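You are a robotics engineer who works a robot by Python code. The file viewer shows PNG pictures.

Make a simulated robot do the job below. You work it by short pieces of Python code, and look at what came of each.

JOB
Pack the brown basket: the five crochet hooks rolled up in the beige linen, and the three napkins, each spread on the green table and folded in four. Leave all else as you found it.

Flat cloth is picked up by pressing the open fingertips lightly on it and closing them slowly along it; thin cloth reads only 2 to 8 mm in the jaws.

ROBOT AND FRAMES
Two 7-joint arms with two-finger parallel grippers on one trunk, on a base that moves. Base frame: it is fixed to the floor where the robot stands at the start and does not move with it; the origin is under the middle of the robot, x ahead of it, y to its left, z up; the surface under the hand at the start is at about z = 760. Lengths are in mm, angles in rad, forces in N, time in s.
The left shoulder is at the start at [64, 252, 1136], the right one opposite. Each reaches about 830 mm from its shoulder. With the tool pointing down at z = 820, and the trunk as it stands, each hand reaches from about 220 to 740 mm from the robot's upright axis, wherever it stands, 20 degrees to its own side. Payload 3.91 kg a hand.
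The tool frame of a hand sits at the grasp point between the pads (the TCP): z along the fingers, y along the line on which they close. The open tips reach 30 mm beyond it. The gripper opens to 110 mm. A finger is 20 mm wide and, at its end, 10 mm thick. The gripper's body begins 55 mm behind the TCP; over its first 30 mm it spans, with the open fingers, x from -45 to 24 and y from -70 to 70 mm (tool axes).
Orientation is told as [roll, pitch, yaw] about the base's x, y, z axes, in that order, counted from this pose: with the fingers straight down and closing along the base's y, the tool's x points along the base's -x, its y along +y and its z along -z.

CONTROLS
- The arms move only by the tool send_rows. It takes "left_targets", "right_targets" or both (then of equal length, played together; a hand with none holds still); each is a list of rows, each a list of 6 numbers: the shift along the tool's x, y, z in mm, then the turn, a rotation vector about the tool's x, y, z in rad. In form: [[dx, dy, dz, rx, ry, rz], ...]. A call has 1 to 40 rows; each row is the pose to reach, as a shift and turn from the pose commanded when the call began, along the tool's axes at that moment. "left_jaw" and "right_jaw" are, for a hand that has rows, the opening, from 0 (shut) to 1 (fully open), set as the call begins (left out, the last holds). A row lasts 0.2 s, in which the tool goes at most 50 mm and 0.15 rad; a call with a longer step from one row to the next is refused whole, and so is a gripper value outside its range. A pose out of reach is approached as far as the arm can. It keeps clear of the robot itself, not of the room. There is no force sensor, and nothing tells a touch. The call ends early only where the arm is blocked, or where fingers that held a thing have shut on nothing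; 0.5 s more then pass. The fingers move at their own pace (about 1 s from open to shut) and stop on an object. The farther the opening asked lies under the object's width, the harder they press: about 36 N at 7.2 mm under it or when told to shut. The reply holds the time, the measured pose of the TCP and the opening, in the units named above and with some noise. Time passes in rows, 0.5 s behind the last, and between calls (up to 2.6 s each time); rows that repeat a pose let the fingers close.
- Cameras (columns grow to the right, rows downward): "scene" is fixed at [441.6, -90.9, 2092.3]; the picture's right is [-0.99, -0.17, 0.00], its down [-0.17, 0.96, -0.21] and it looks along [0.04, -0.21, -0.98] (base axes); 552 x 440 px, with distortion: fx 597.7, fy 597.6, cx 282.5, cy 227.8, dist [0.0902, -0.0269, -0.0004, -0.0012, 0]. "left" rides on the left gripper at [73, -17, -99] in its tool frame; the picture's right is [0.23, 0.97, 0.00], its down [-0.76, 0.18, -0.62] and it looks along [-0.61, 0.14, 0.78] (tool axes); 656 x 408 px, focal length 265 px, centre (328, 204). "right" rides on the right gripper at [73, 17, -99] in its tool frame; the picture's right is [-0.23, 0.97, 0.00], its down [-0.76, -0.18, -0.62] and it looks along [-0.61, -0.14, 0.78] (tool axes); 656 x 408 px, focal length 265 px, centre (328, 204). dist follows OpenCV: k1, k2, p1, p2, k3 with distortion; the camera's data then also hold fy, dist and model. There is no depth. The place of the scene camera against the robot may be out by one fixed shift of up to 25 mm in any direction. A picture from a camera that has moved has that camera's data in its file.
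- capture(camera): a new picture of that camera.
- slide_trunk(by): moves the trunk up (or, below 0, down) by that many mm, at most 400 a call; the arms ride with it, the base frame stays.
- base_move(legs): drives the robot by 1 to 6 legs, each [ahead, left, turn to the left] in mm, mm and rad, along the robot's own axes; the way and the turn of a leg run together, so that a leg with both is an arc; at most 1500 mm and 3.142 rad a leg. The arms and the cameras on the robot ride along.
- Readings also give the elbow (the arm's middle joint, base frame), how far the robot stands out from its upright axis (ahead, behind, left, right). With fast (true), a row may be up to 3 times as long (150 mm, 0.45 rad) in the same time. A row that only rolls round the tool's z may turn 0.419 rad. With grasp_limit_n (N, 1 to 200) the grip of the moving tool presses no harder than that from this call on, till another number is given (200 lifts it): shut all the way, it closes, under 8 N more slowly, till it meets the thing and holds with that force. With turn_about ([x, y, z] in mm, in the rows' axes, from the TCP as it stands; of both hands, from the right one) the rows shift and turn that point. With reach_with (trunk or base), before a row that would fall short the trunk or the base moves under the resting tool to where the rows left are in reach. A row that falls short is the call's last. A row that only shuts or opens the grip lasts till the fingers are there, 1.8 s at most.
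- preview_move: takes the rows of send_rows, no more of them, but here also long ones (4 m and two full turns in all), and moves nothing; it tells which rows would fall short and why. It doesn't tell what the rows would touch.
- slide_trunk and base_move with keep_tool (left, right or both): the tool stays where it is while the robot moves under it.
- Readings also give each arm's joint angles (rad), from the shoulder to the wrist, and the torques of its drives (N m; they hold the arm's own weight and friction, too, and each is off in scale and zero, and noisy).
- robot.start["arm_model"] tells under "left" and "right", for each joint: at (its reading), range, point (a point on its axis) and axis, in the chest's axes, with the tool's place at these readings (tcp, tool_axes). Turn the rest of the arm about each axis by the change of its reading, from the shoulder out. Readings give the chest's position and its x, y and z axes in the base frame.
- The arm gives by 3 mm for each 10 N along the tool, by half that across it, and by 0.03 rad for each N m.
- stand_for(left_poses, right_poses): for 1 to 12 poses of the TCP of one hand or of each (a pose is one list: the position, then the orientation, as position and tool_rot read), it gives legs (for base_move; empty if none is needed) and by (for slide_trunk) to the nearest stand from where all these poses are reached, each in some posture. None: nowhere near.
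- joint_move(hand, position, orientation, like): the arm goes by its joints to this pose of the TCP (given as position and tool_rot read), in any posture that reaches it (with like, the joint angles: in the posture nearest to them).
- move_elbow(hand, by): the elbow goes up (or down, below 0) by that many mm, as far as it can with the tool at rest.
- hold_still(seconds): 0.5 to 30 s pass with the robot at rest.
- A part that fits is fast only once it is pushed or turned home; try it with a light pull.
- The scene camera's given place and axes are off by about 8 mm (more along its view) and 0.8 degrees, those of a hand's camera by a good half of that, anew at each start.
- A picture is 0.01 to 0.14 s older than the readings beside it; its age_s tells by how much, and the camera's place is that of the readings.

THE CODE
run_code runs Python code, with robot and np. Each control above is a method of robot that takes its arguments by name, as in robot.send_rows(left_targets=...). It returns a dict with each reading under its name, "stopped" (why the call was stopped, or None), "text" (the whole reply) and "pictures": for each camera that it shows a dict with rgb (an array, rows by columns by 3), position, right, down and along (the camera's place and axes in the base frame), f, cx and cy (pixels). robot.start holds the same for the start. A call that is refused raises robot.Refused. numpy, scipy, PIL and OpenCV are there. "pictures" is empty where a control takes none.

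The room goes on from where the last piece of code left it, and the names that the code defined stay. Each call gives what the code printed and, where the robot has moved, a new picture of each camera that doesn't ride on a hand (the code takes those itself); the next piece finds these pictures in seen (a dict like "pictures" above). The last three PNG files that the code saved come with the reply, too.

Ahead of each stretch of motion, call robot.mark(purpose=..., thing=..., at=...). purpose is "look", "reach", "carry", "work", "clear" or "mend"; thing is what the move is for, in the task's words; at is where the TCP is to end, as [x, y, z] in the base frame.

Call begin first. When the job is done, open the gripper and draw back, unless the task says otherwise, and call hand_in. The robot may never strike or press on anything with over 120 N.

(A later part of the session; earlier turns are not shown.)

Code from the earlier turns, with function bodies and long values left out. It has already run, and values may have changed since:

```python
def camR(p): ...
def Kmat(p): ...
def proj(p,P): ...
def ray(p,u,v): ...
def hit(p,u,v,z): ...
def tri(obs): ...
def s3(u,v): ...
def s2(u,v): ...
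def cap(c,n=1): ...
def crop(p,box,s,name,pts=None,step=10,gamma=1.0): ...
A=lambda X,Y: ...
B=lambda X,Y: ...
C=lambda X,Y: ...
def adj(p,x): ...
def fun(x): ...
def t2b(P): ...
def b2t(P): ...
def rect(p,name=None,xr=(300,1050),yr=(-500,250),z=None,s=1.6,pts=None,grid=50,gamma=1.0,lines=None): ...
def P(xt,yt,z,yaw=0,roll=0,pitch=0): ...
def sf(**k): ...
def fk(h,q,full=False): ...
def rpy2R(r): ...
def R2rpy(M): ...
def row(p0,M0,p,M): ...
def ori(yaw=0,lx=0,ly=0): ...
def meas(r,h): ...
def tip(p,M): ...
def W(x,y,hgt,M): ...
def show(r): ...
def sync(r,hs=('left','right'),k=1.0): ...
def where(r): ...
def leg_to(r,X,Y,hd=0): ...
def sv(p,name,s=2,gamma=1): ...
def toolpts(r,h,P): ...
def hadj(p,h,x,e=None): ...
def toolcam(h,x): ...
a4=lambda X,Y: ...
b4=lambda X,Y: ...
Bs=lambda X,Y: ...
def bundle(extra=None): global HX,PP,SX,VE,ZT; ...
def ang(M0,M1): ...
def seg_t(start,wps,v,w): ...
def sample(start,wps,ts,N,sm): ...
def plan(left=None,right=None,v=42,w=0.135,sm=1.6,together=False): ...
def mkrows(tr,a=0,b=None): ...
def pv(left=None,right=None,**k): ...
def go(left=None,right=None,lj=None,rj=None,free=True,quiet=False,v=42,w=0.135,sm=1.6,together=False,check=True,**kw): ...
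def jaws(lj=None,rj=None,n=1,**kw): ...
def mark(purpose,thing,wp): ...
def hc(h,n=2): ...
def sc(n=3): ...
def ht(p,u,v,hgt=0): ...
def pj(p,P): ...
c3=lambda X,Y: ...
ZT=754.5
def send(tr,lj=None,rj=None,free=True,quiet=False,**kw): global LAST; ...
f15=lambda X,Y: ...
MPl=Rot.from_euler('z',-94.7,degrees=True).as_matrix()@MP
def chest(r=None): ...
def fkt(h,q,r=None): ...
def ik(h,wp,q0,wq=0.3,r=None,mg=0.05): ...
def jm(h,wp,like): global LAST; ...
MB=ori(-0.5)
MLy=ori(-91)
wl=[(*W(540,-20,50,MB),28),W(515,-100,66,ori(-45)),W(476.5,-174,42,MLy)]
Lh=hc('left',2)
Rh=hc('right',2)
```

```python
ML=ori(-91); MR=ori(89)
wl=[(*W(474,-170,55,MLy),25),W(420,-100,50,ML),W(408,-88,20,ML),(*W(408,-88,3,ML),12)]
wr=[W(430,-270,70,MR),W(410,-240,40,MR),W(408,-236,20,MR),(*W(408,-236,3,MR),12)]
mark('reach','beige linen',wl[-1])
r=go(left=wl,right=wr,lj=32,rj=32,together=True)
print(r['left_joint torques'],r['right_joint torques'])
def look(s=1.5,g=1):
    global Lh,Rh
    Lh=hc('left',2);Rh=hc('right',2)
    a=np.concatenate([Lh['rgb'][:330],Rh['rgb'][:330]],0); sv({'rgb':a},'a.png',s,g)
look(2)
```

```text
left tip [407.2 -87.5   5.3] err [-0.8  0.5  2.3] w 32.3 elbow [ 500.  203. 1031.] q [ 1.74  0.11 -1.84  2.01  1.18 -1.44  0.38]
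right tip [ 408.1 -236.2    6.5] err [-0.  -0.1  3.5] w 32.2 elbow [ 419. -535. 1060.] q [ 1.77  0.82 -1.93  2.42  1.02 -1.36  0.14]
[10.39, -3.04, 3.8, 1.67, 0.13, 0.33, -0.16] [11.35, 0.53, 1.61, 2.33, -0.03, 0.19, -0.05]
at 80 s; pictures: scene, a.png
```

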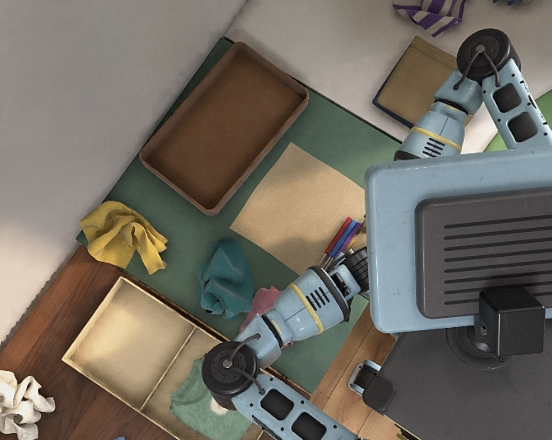

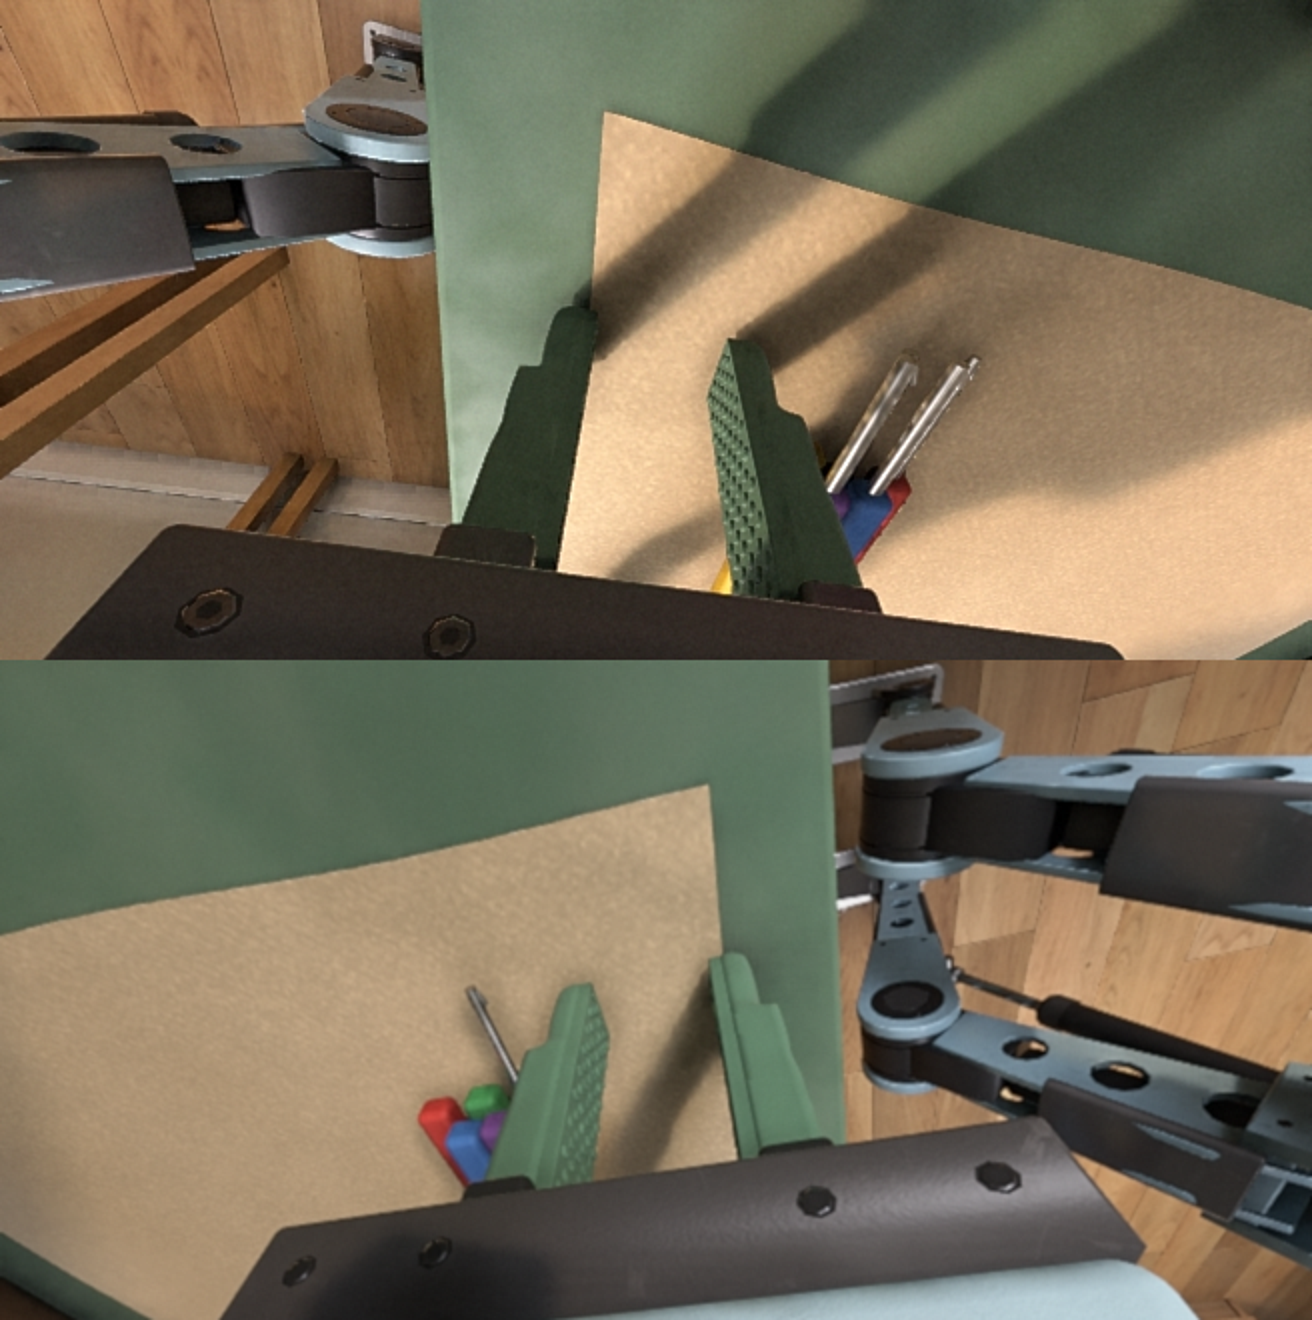

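```python
mark('work','beige linen',W(418,-88,3,ML))
r=go(left=[(*W(418,-88,3.3,ML),5)],right=[(*W(418,-236,4.3,MR),5)],lj=0,rj=0,grasp_limit_n=7,sm=1.0)
look(2)
```

```text
left tip [416.2 -87.9   5.1] err [-1.6  0.2  1.8] w 14.8 elbow [ 500.  205. 1032.] q [ 1.75  0.12 -1.83  1.99  1.19 -1.43  0.35]
right tip [ 418.3 -235.7    6.6] err [0.2 0.3 2.3] w 15.0 elbow [ 420. -534. 1062.] q [ 1.78  0.82 -1.92  2.39  1.04 -1.35  0.11]
at 82 s; pictures: scene, a.png
```

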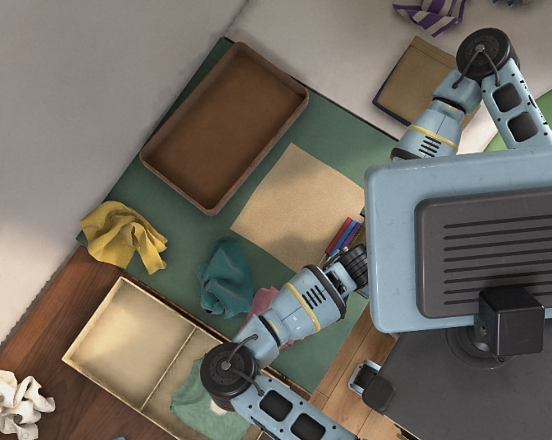

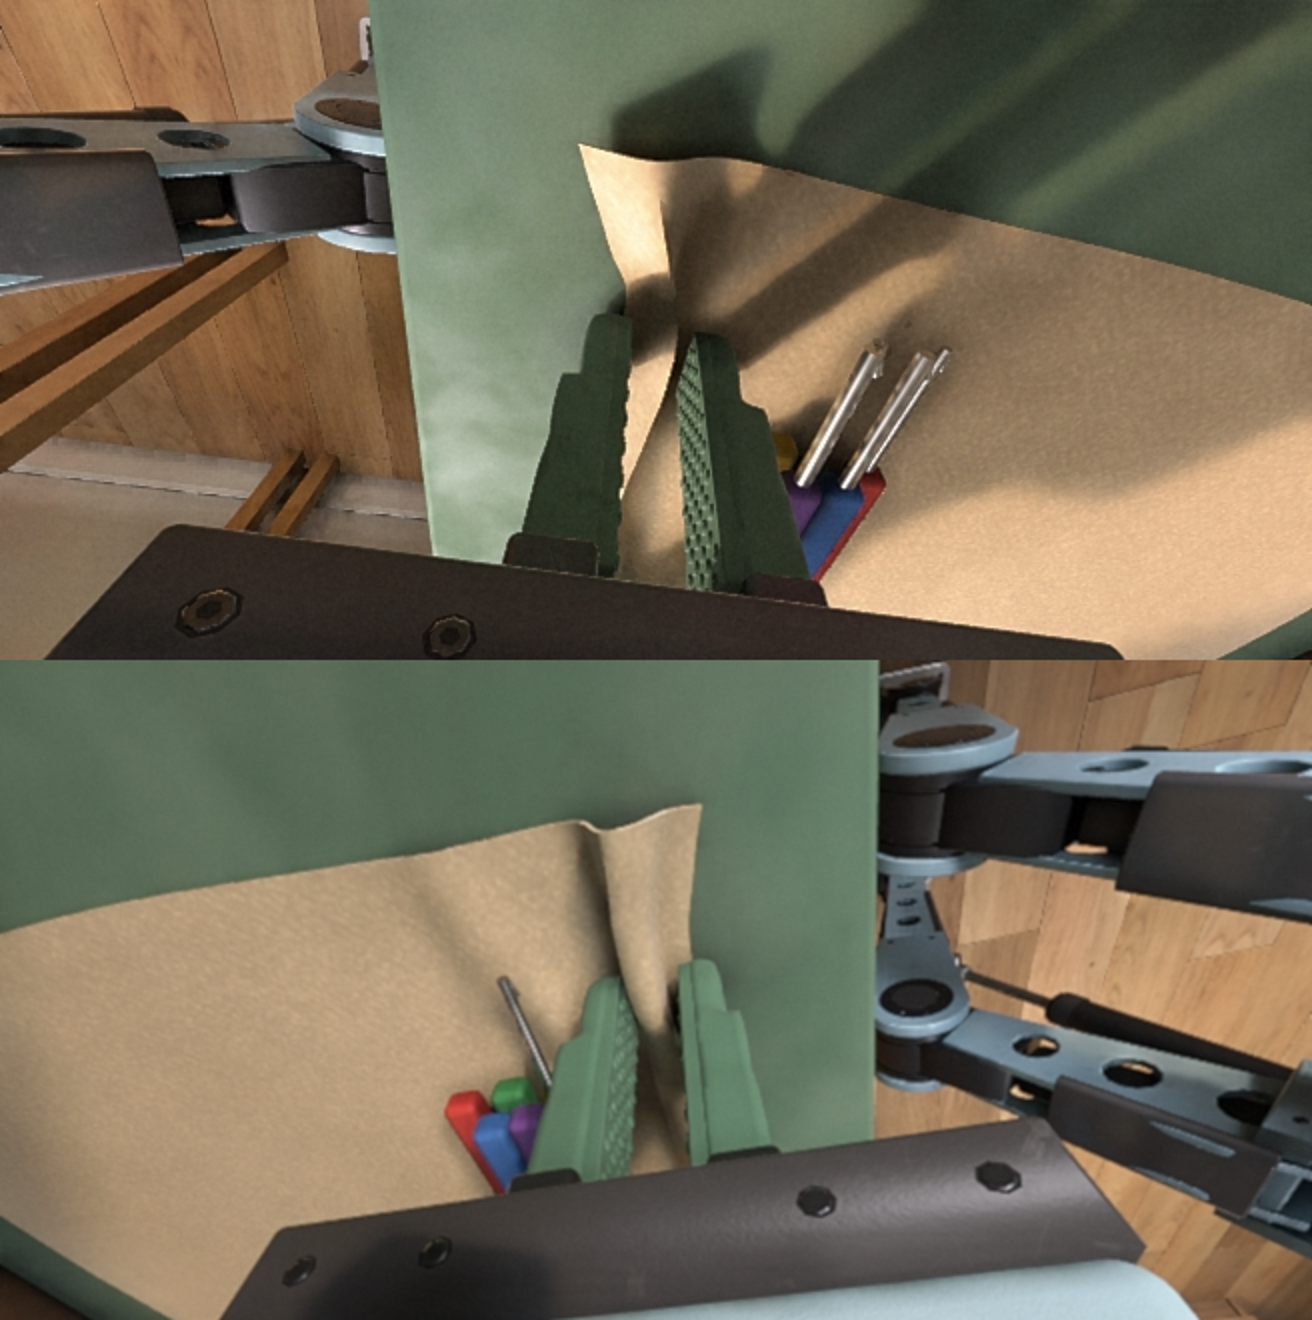

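```python
r=jaws(0,0,grasp_limit_n=25)
look(2)
```

```text
left tip [416.9 -88.1   5.1] err [-1.1 -0.   1.8] w 1.7 elbow [ 500.  205. 1033.] q [ 1.75  0.12 -1.83  1.99  1.18 -1.43  0.35]
right tip [ 418.3 -235.6    6.6] err [0.2 0.3 2.3] w 6.9 elbow [ 420. -534. 1062.] q [ 1.78  0.82 -1.92  2.39  1.04 -1.35  0.11]
at 82 s; pictures: scene, a.png
```

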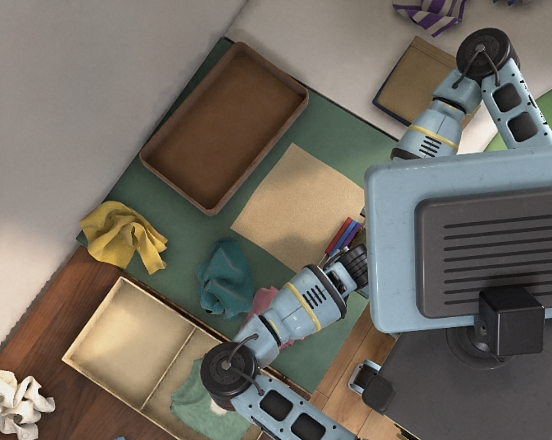

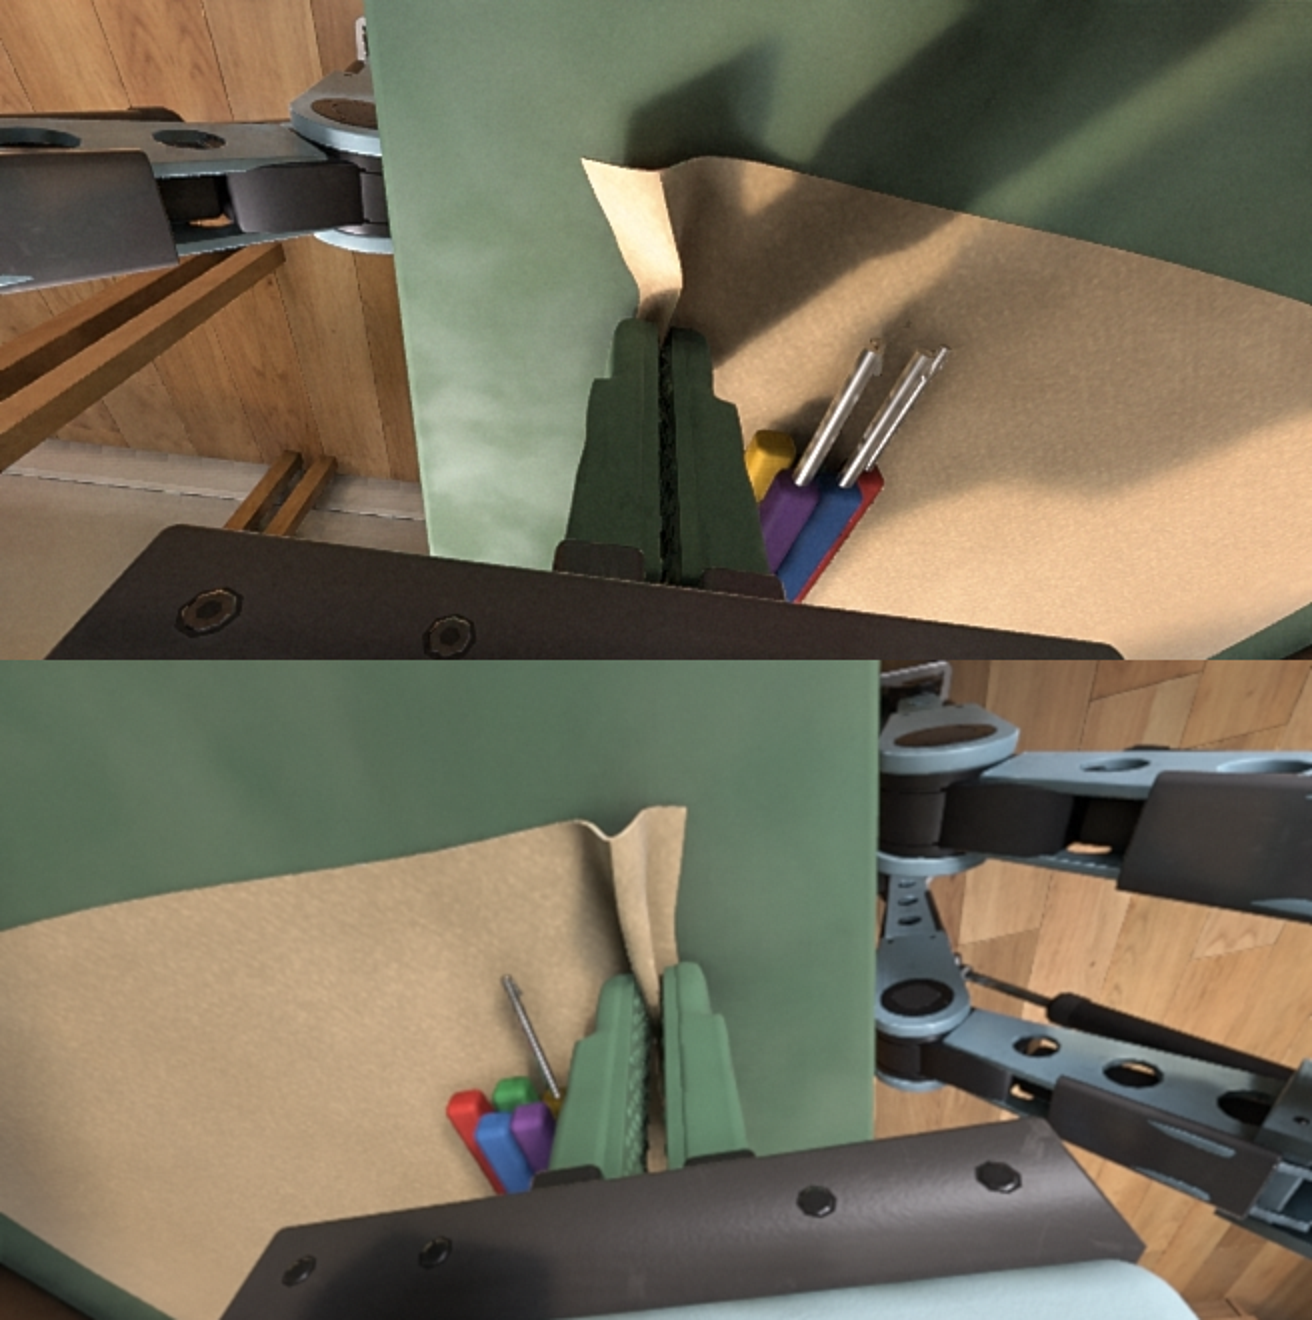

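```python
def arcA(X0,Y,yaw,Rr,h0,tl):
    w=[]
    for a,t in((25,0.15),(50,0.4),(75,0.65)):
        a=np.deg2rad(a); w.append(W(X0-Rr*np.cos(a),Y,h0+Rr*np.sin(a),ori(yaw,lx=tl*t)))
    w.append(W(X0+2,Y,h0+Rr-1,ori(yaw,lx=tl*.85))); w.append(W(X0+14,Y,h0+28,ori(yaw,lx=tl)))
    return w
for tl in(60,50,40):
    wl=arcA(452,-88,-91,34,5,tl); wr=arcA(456,-236,89,36,6,tl)
    if pv(left=wl,right=wr,together=True,w=0.11): break
print(tl)
mark('work','beige linen',wl[-1])
r=go(left=wl,right=wr,together=True,w=0.11)
look(2)
```

```text
12 rows: every row is in reach
60
left tip [465.5 -87.6  33. ] err [-0.5  0.5  0. ] w 2.0 elbow [478. 149. 987.] q [ 1.57 -0.05 -1.57  0.92  2.06 -1.89 -0.54]
right tip [ 470.2 -236.    34.1] err [0.1 0.  0.2] w 6.2 elbow [ 473. -440. 1033.] q [ 1.72  0.49 -1.8   1.34  2.16 -1.83 -0.7 ]
at 85 s; pictures: scene, a.png
```

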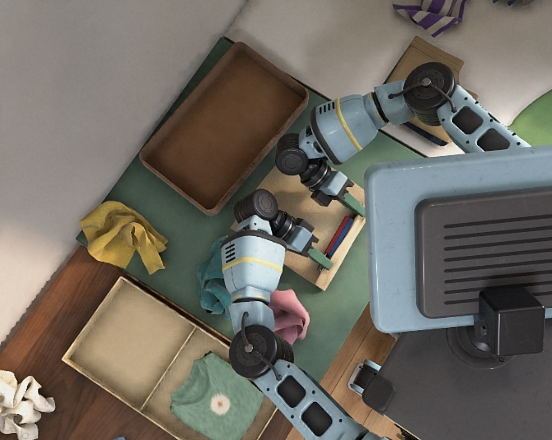

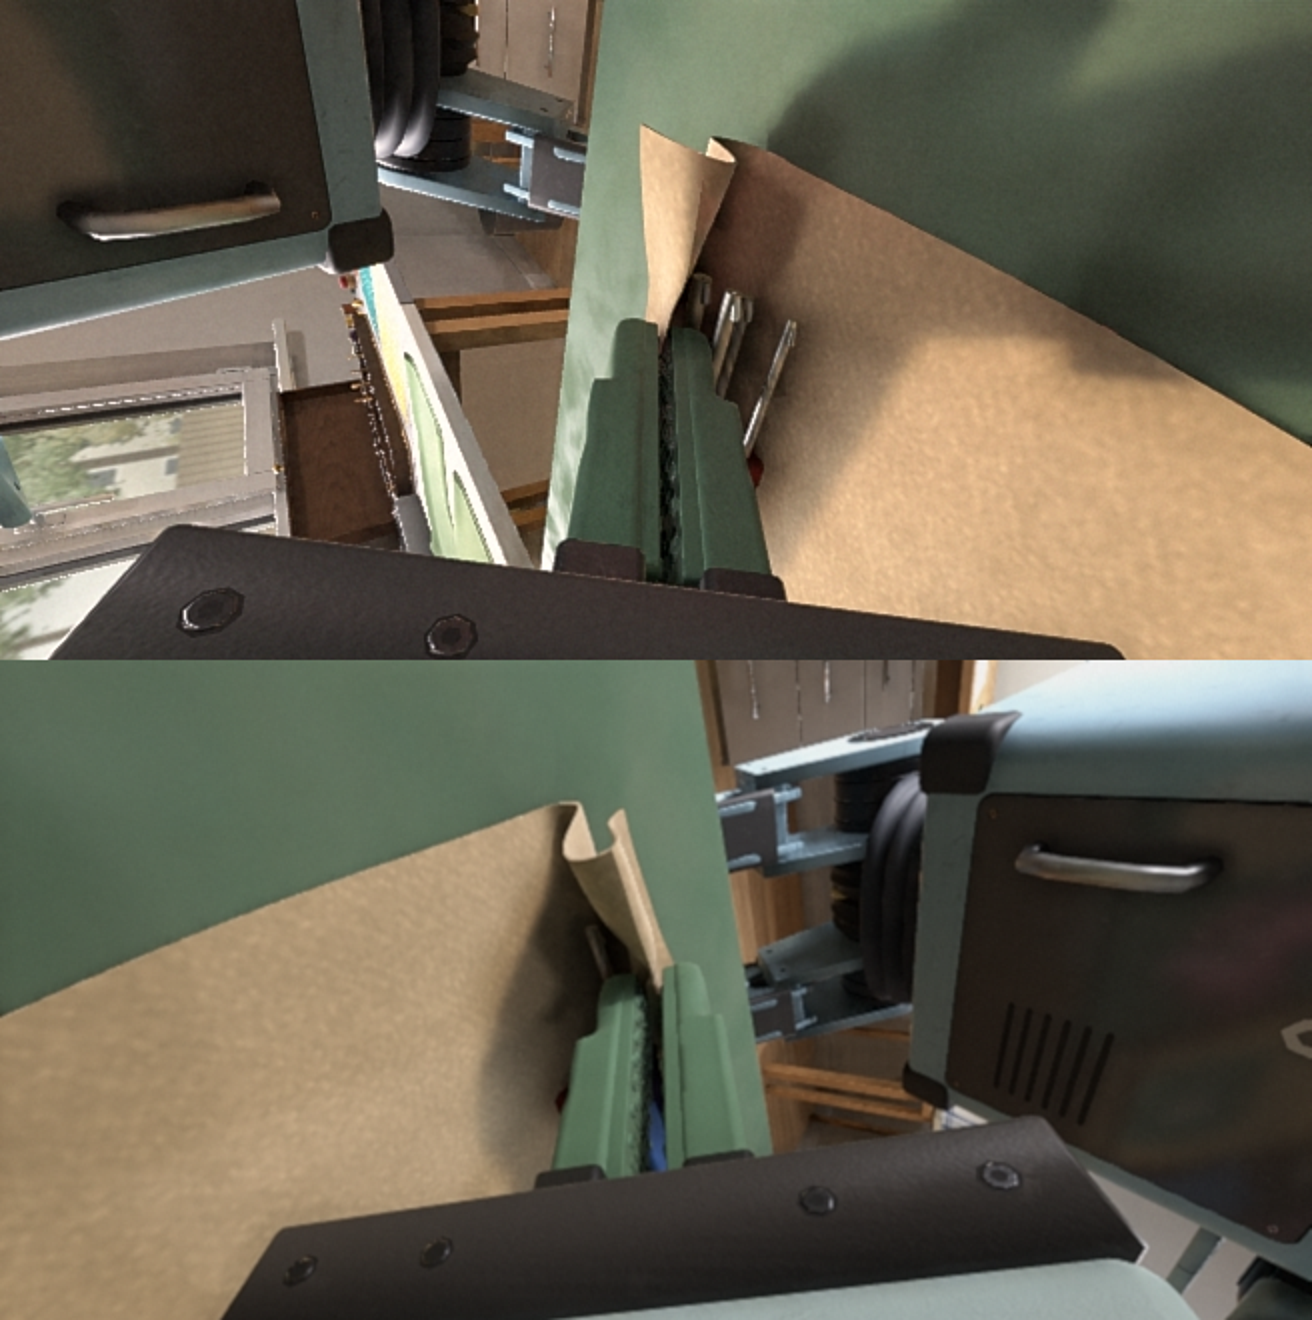

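```python
Sx=sc(5); rect(Sx,'b.png',xr=(380,600),yr=(-300,0),z=ZT+25,s=4,grid=20,gamma=.8)
crop(hc('left',4),(280,40,440,260),5,'c.png',gamma=.7)
```

```text
at 85 s; pictures: b.png, c.png
```

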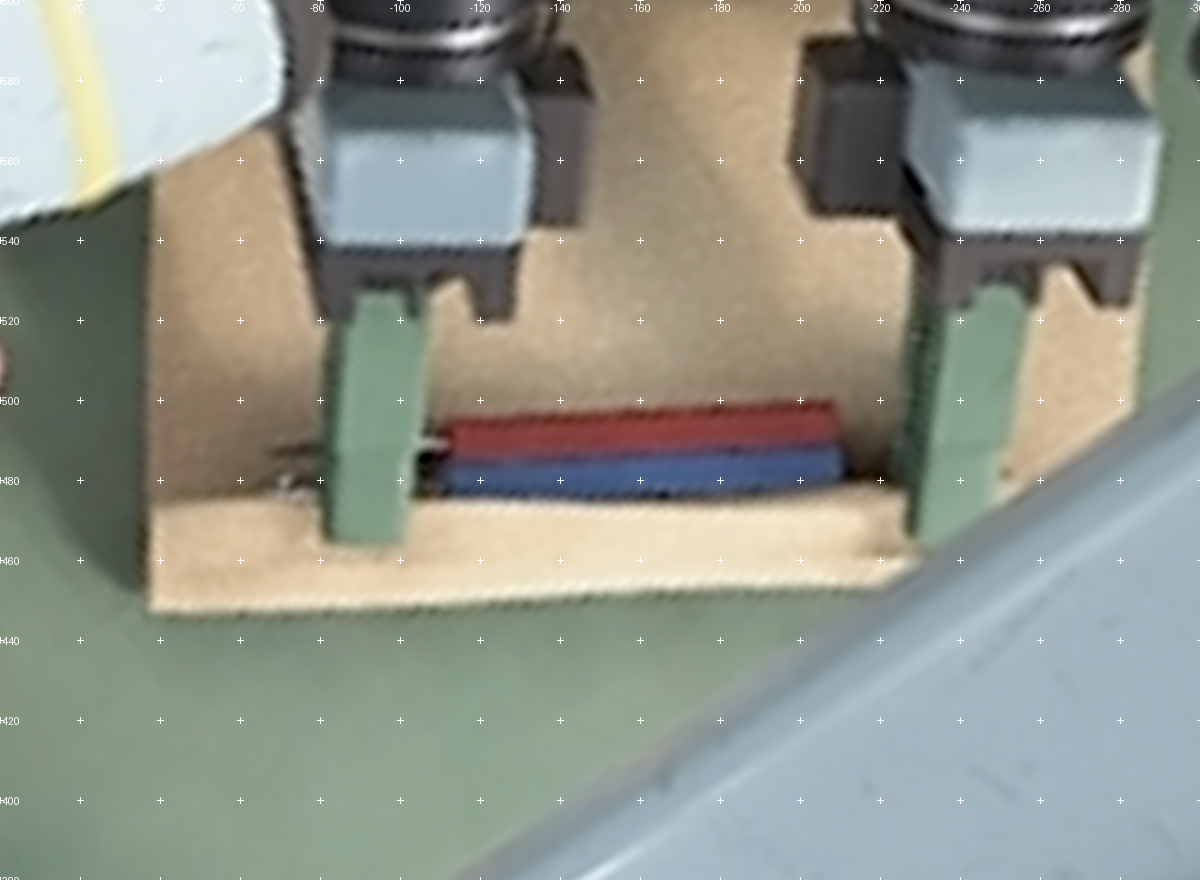

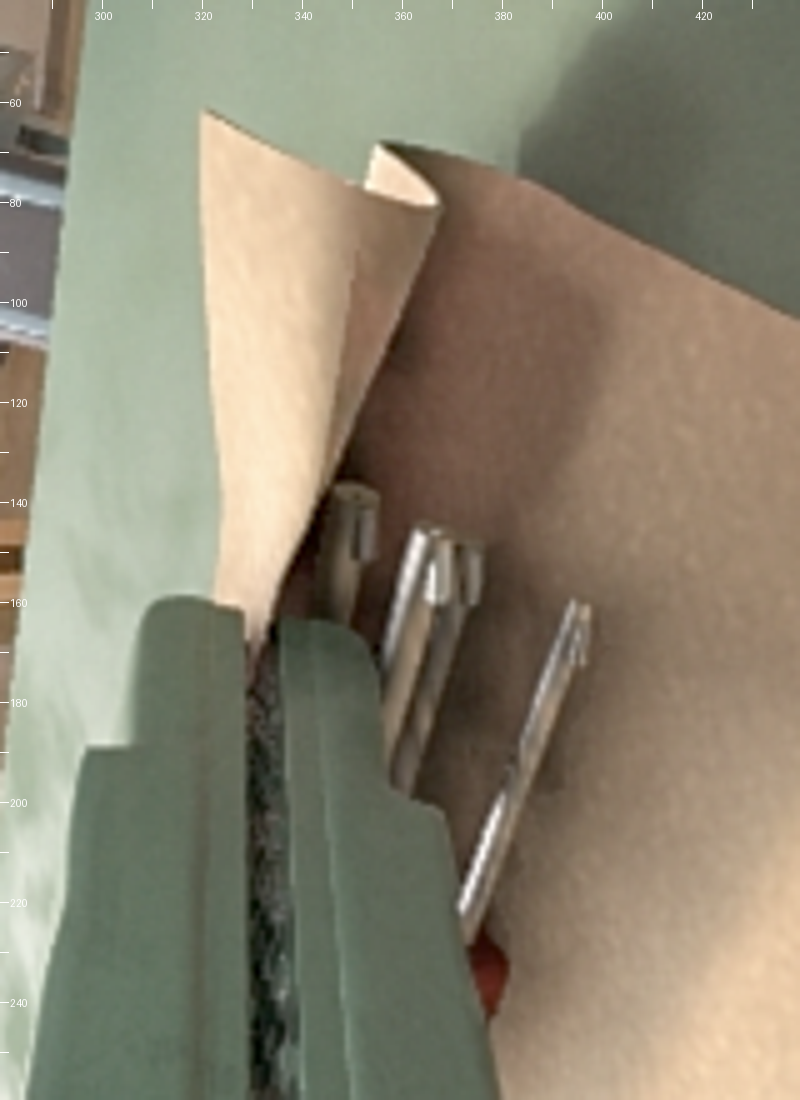

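```python
wl=[(*W(492,-88,35,ori(-91,lx=62)),9)]; wr=[(*W(494,-236,36,ori(89,lx=62)),9)]
mark('work','beige linen',wl[-1])
r=go(left=wl,right=wr,together=True,w=0.11)
look(2)
Sx=sc(4); rect(Sx,'b.png',xr=(400,600),yr=(-300,0),z=ZT+25,s=4,grid=20,gamma=.8);
```

```text
left tip [491.9 -88.1  35.1] err [-0.2 -0.2  0.2] w 2.0 elbow [473. 111. 996.] q [ 1.59 -0.16 -1.57  0.64  2.04 -2.   -0.68]
right tip [ 494.6 -236.2   36.2] err [ 0.6 -0.2  0.2] w 6.0 elbow [ 480. -420. 1029.] q [ 1.71  0.42 -1.79  1.18  2.17 -1.92 -0.76]
at 87 s; pictures: scene, a.png, b.png
```

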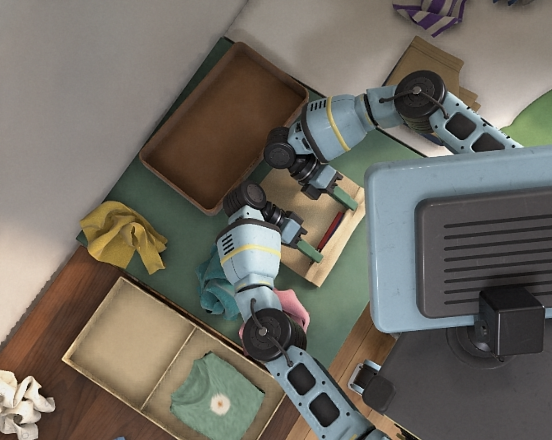

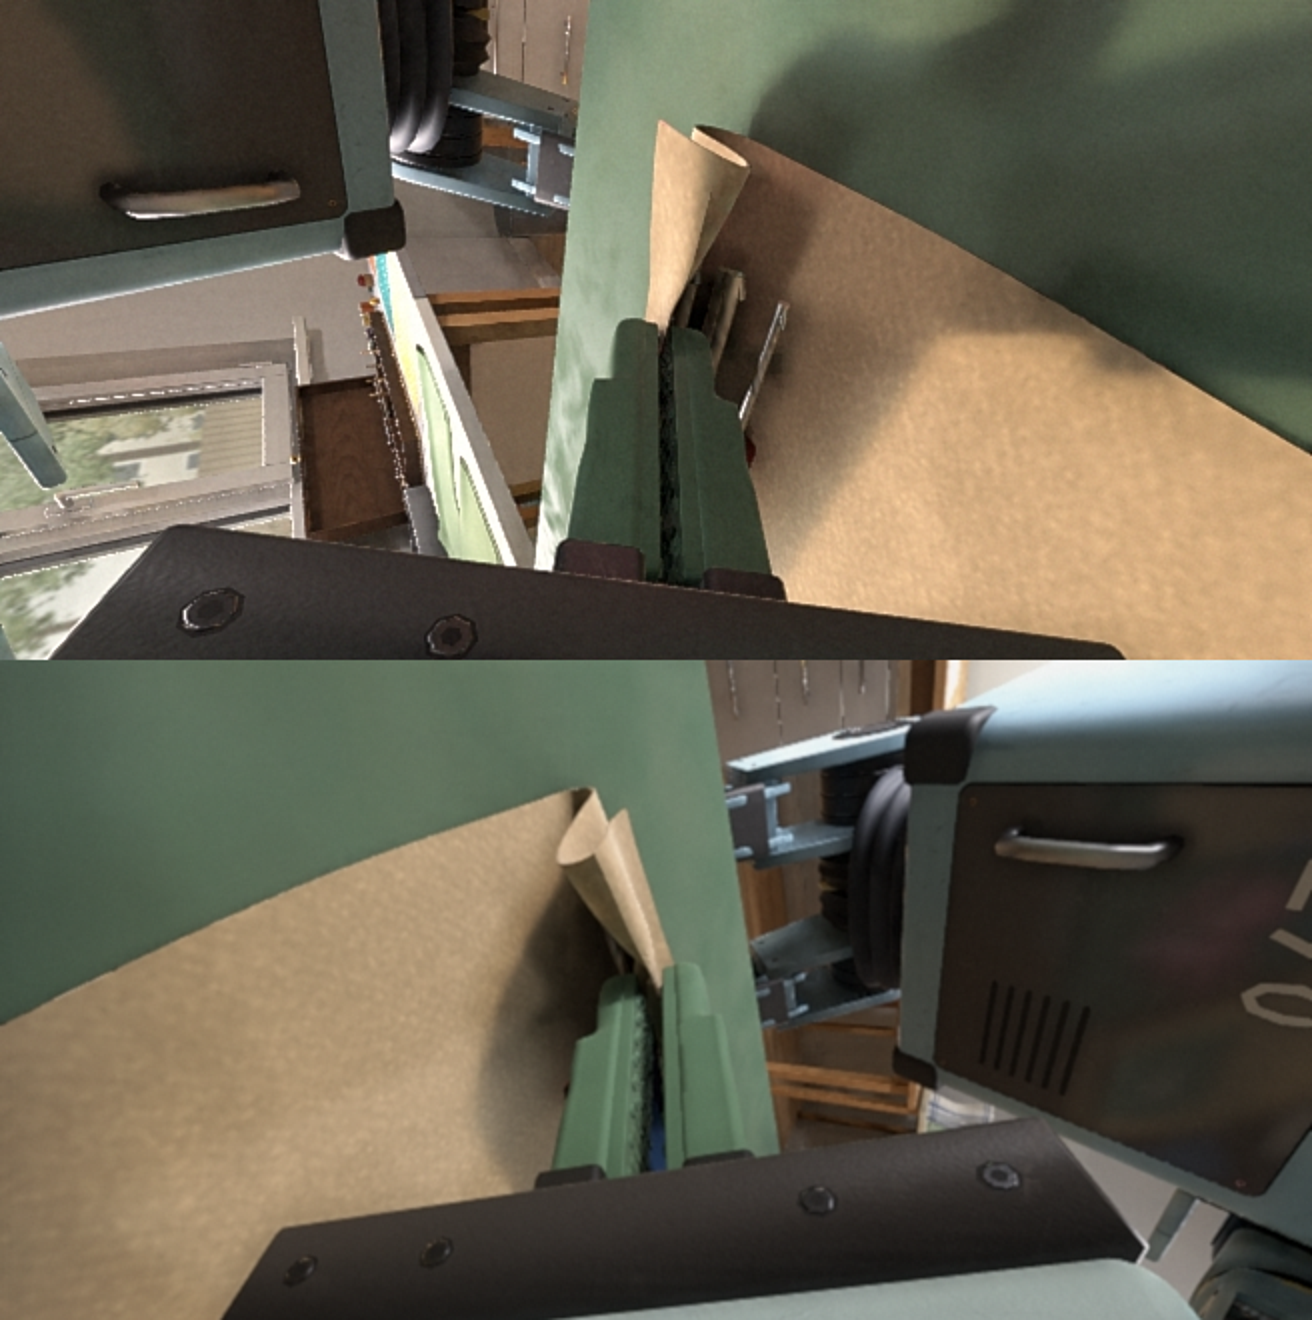

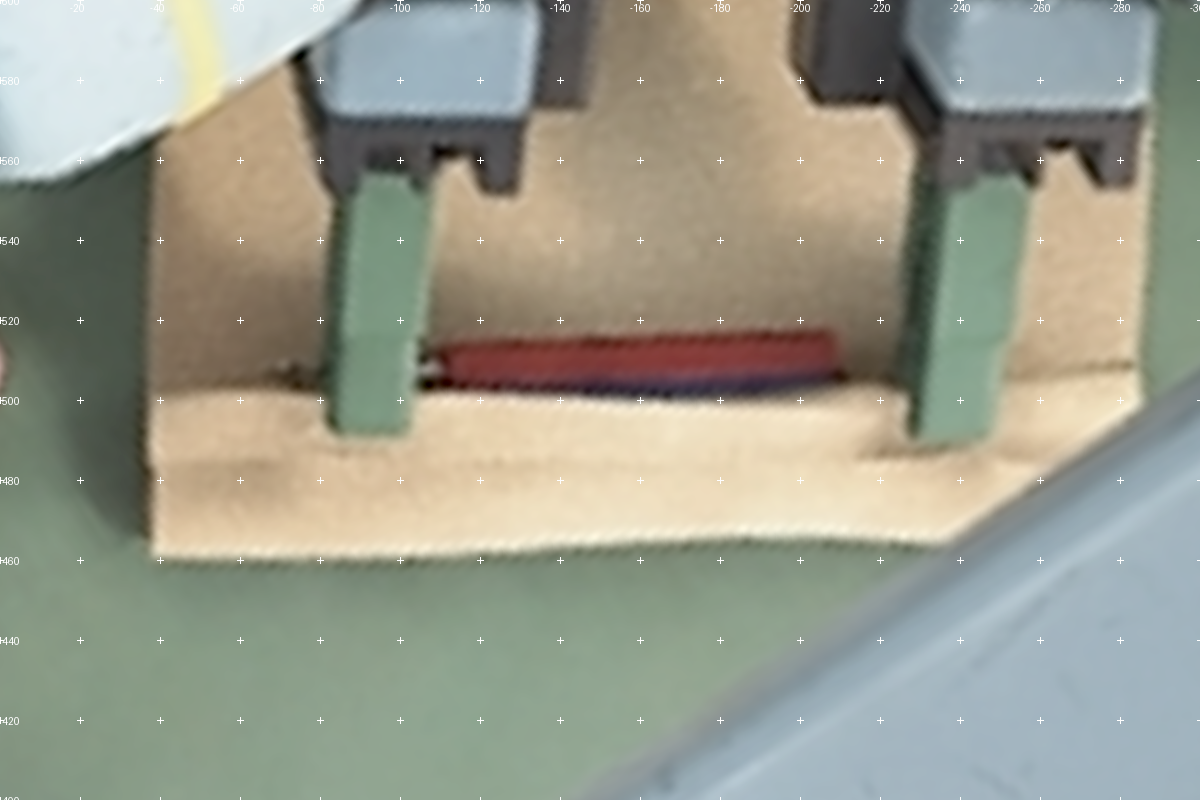

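```python
wl=[(*W(497,-88,41,ori(-91,lx=60)),6)]; wr=[(*W(499,-236,40,ori(89,lx=60)),6)]
mark('clear','beige linen',wl[-1])
r=go(left=wl,right=wr,together=True,lj=18,rj=20,sm=1.0)
look(2)
Sx=sc(4); rect(Sx,'b.png',xr=(400,600),yr=(-300,0),z=ZT+25,s=4,grid=20,gamma=.8);
```

```text
left tip [497.  -87.6  40.8] err [ 0.1  0.6 -0.2] w 17.9 elbow [ 478.  118. 1000.] q [ 1.6  -0.14 -1.56  0.68  2.04 -1.98 -0.66]
right tip [ 499.1 -235.8   40.6] err [0.  0.1 0.7] w 20.0 elbow [ 480. -423. 1034.] q [ 1.72  0.44 -1.78  1.2   2.16 -1.9  -0.75]
at 88 s; pictures: scene, a.png, b.png
```

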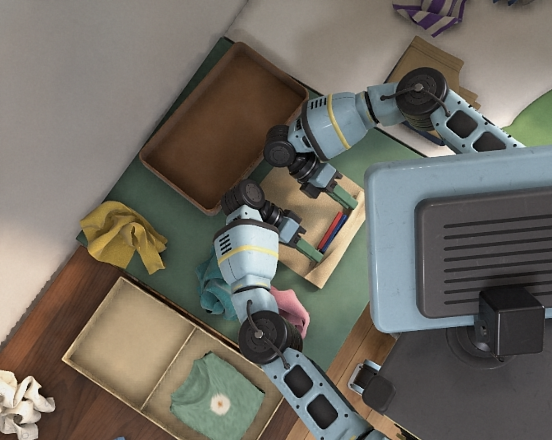

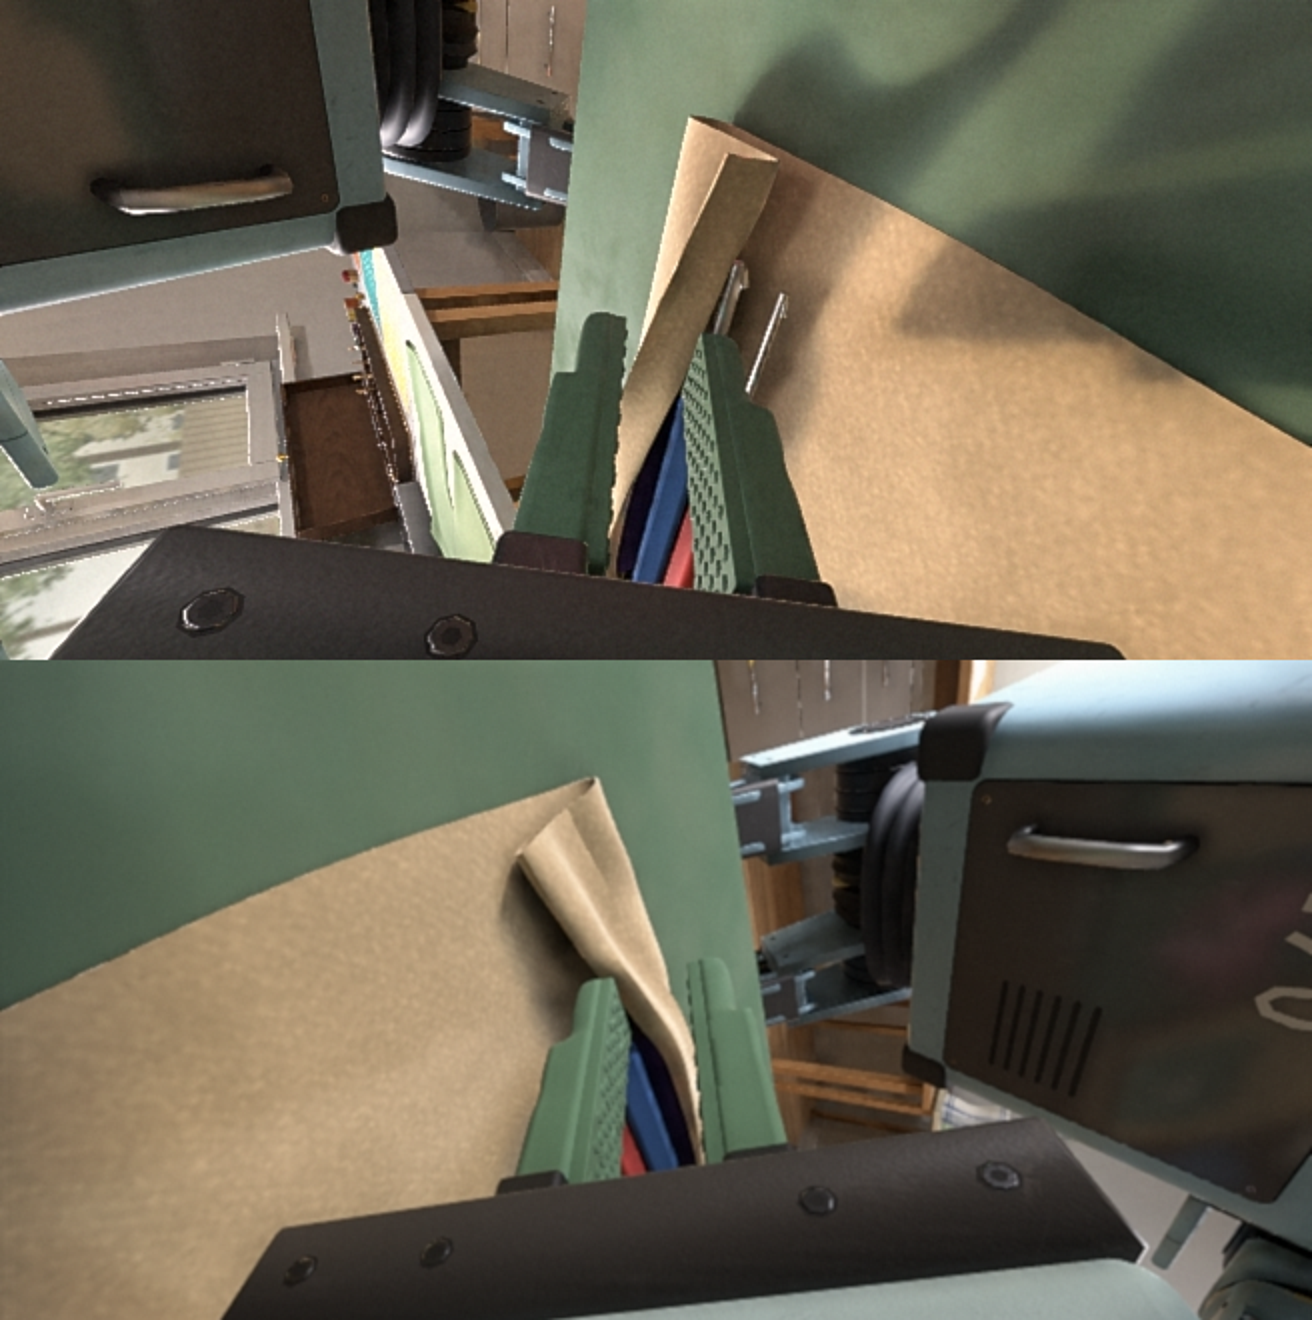

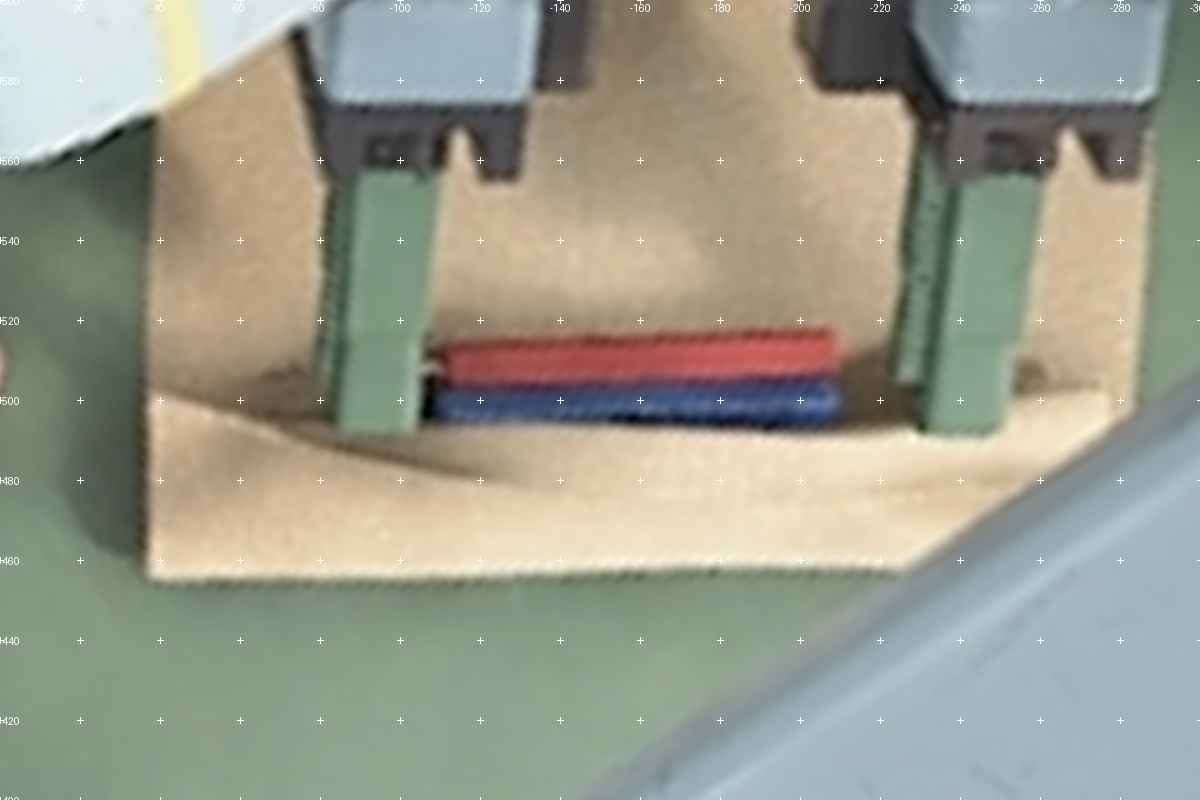

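```python
def sweep(Y0,Y,yaw,dx,dh,ly):
    return [W(500+dx,Y0,56,ori(yaw,lx=50)),W(470+dx,Y,56,ori(yaw,lx=20,ly=ly)),W(458+dx,Y,40,ori(yaw,lx=5,ly=ly)),(*W(462+dx,Y,32+dh,ori(yaw,lx=0,ly=ly)),14),
            (*W(515+dx,Y,32+dh,ori(yaw,ly=ly)),14),(*W(535+dx,Y,24+dh,ori(yaw,ly=ly)),14),W(560+dx,Y,50,ori(yaw,ly=ly))]
wl=sweep(-88,-115,-91,0,0,8); wr=sweep(-236,-208,89,4,1,-8)
mark('work','beige linen',wl[-1])
r=go(left=wl,right=wr,together=True,lj=12,rj=12,sm=1.2)
look(2)
Sx=sc(4); rect(Sx,'b.png',xr=(400,600),yr=(-300,0),z=ZT+25,s=4,grid=20,gamma=.8);
```

```text
left tip [ 559.7 -114.4   50.3] err [-0.2  0.5  0.3] w 11.9 elbow [ 509.  215. 1074.] q [ 1.86  0.15 -1.7   1.63  1.4  -1.29 -0.09]
right tip [ 564.5 -207.8   50.4] err [0.6 0.1 0.4] w 13.0 elbow [ 446. -513. 1099.] q [ 1.92  0.74 -1.78  1.97  1.42 -1.2  -0.31]
at 91 s; pictures: scene, a.png, b.png
```

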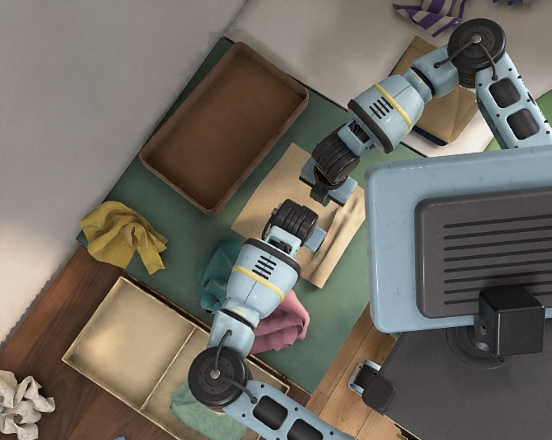

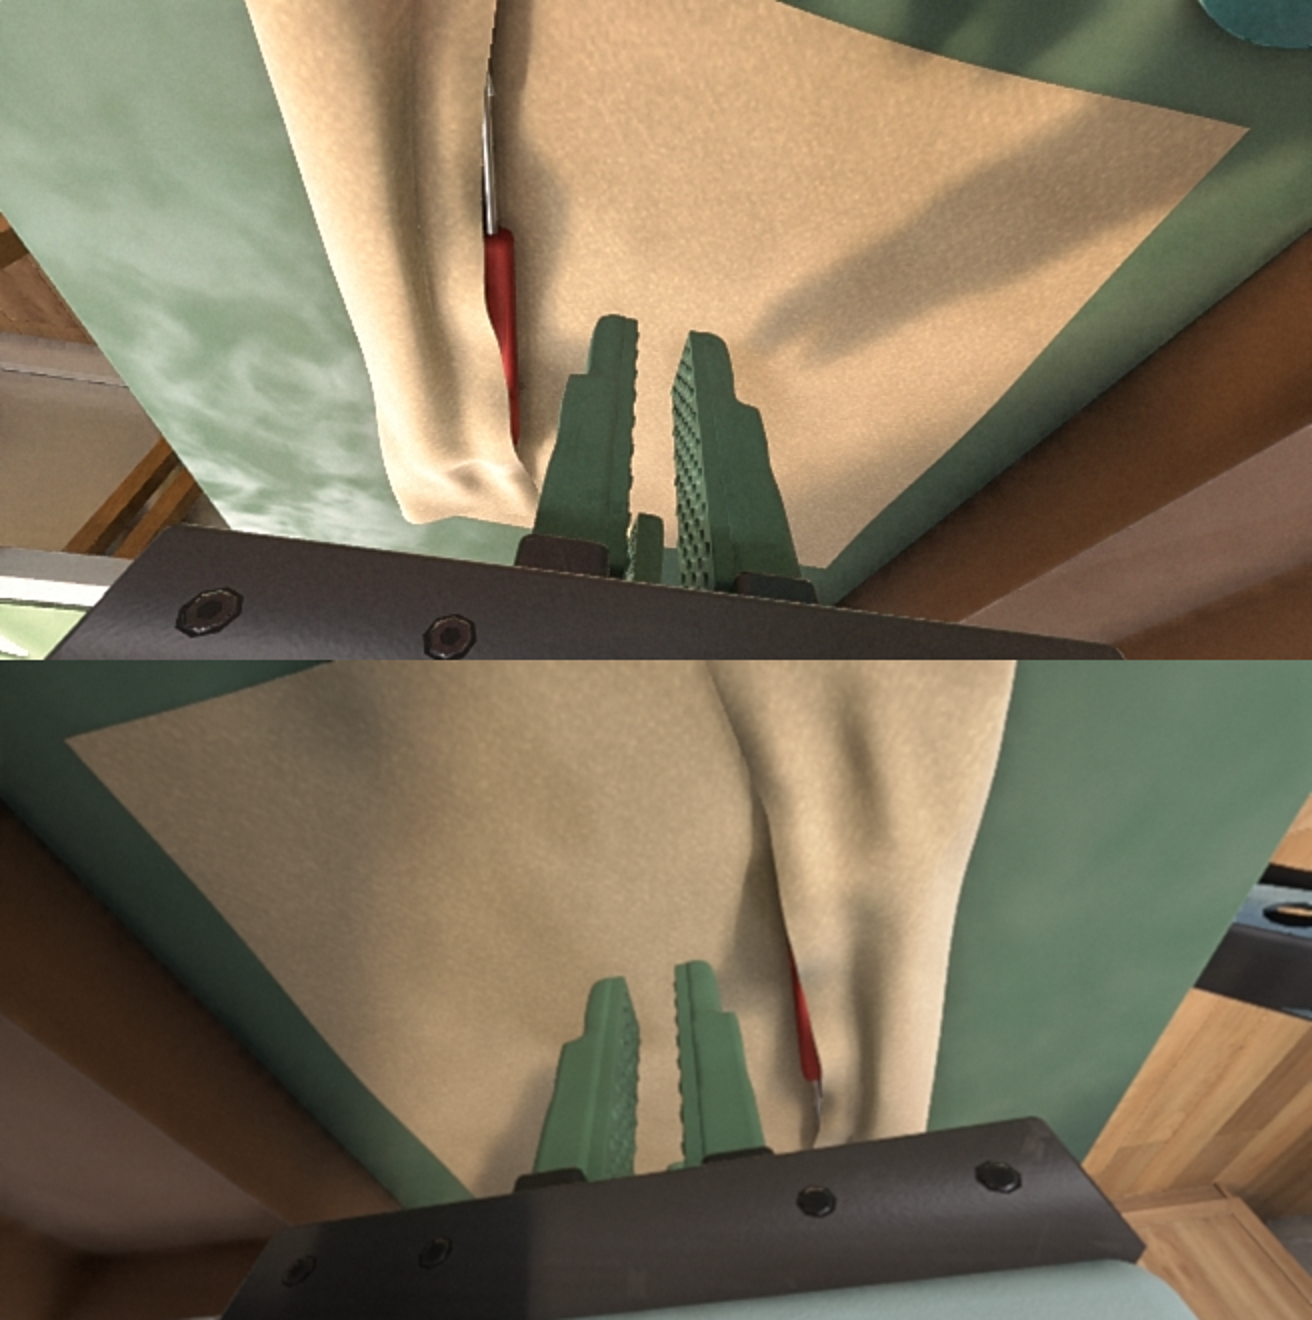

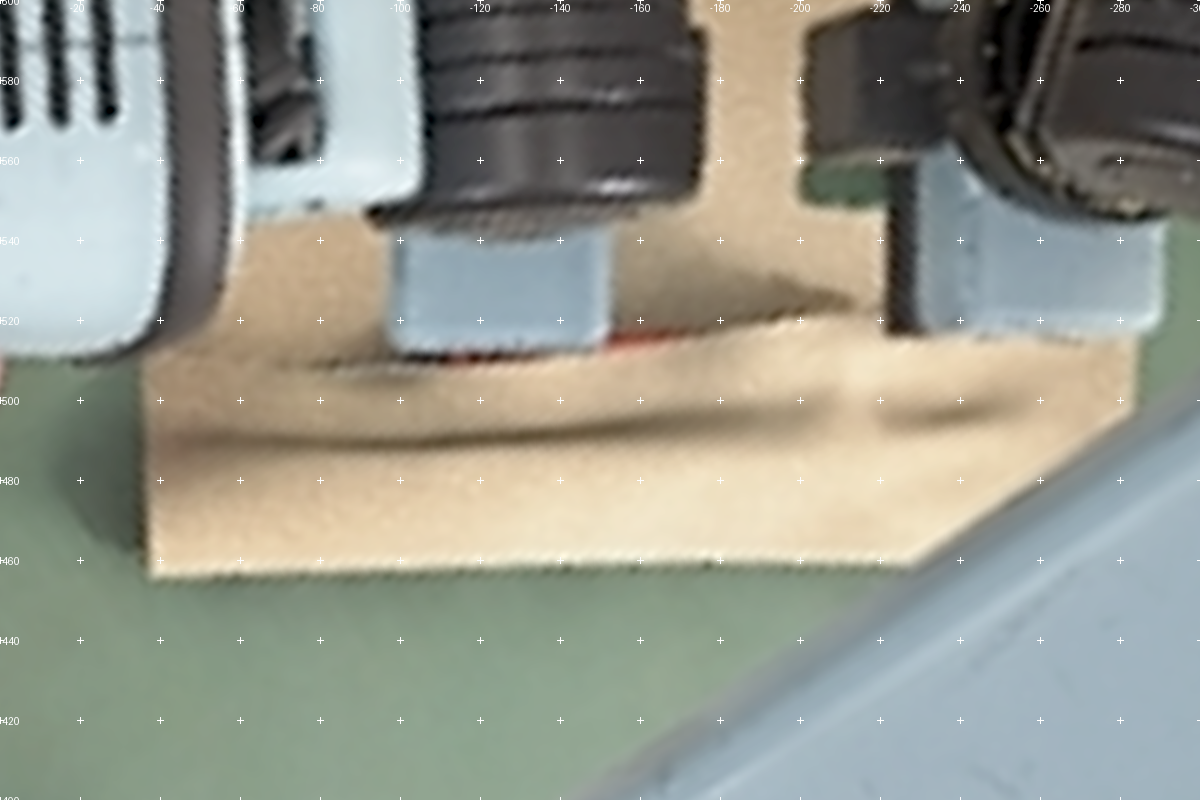

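```python
a=rect(Lh,'b.png',xr=(440,760),yr=(-320,0),z=ZT+4.5,s=3,grid=20)
a=rect(Rh,'c.png',xr=(440,760),yr=(-320,0),z=ZT+5.5,s=3,grid=20)
```

```text
at 91 s; pictures: b.png, c.png
```

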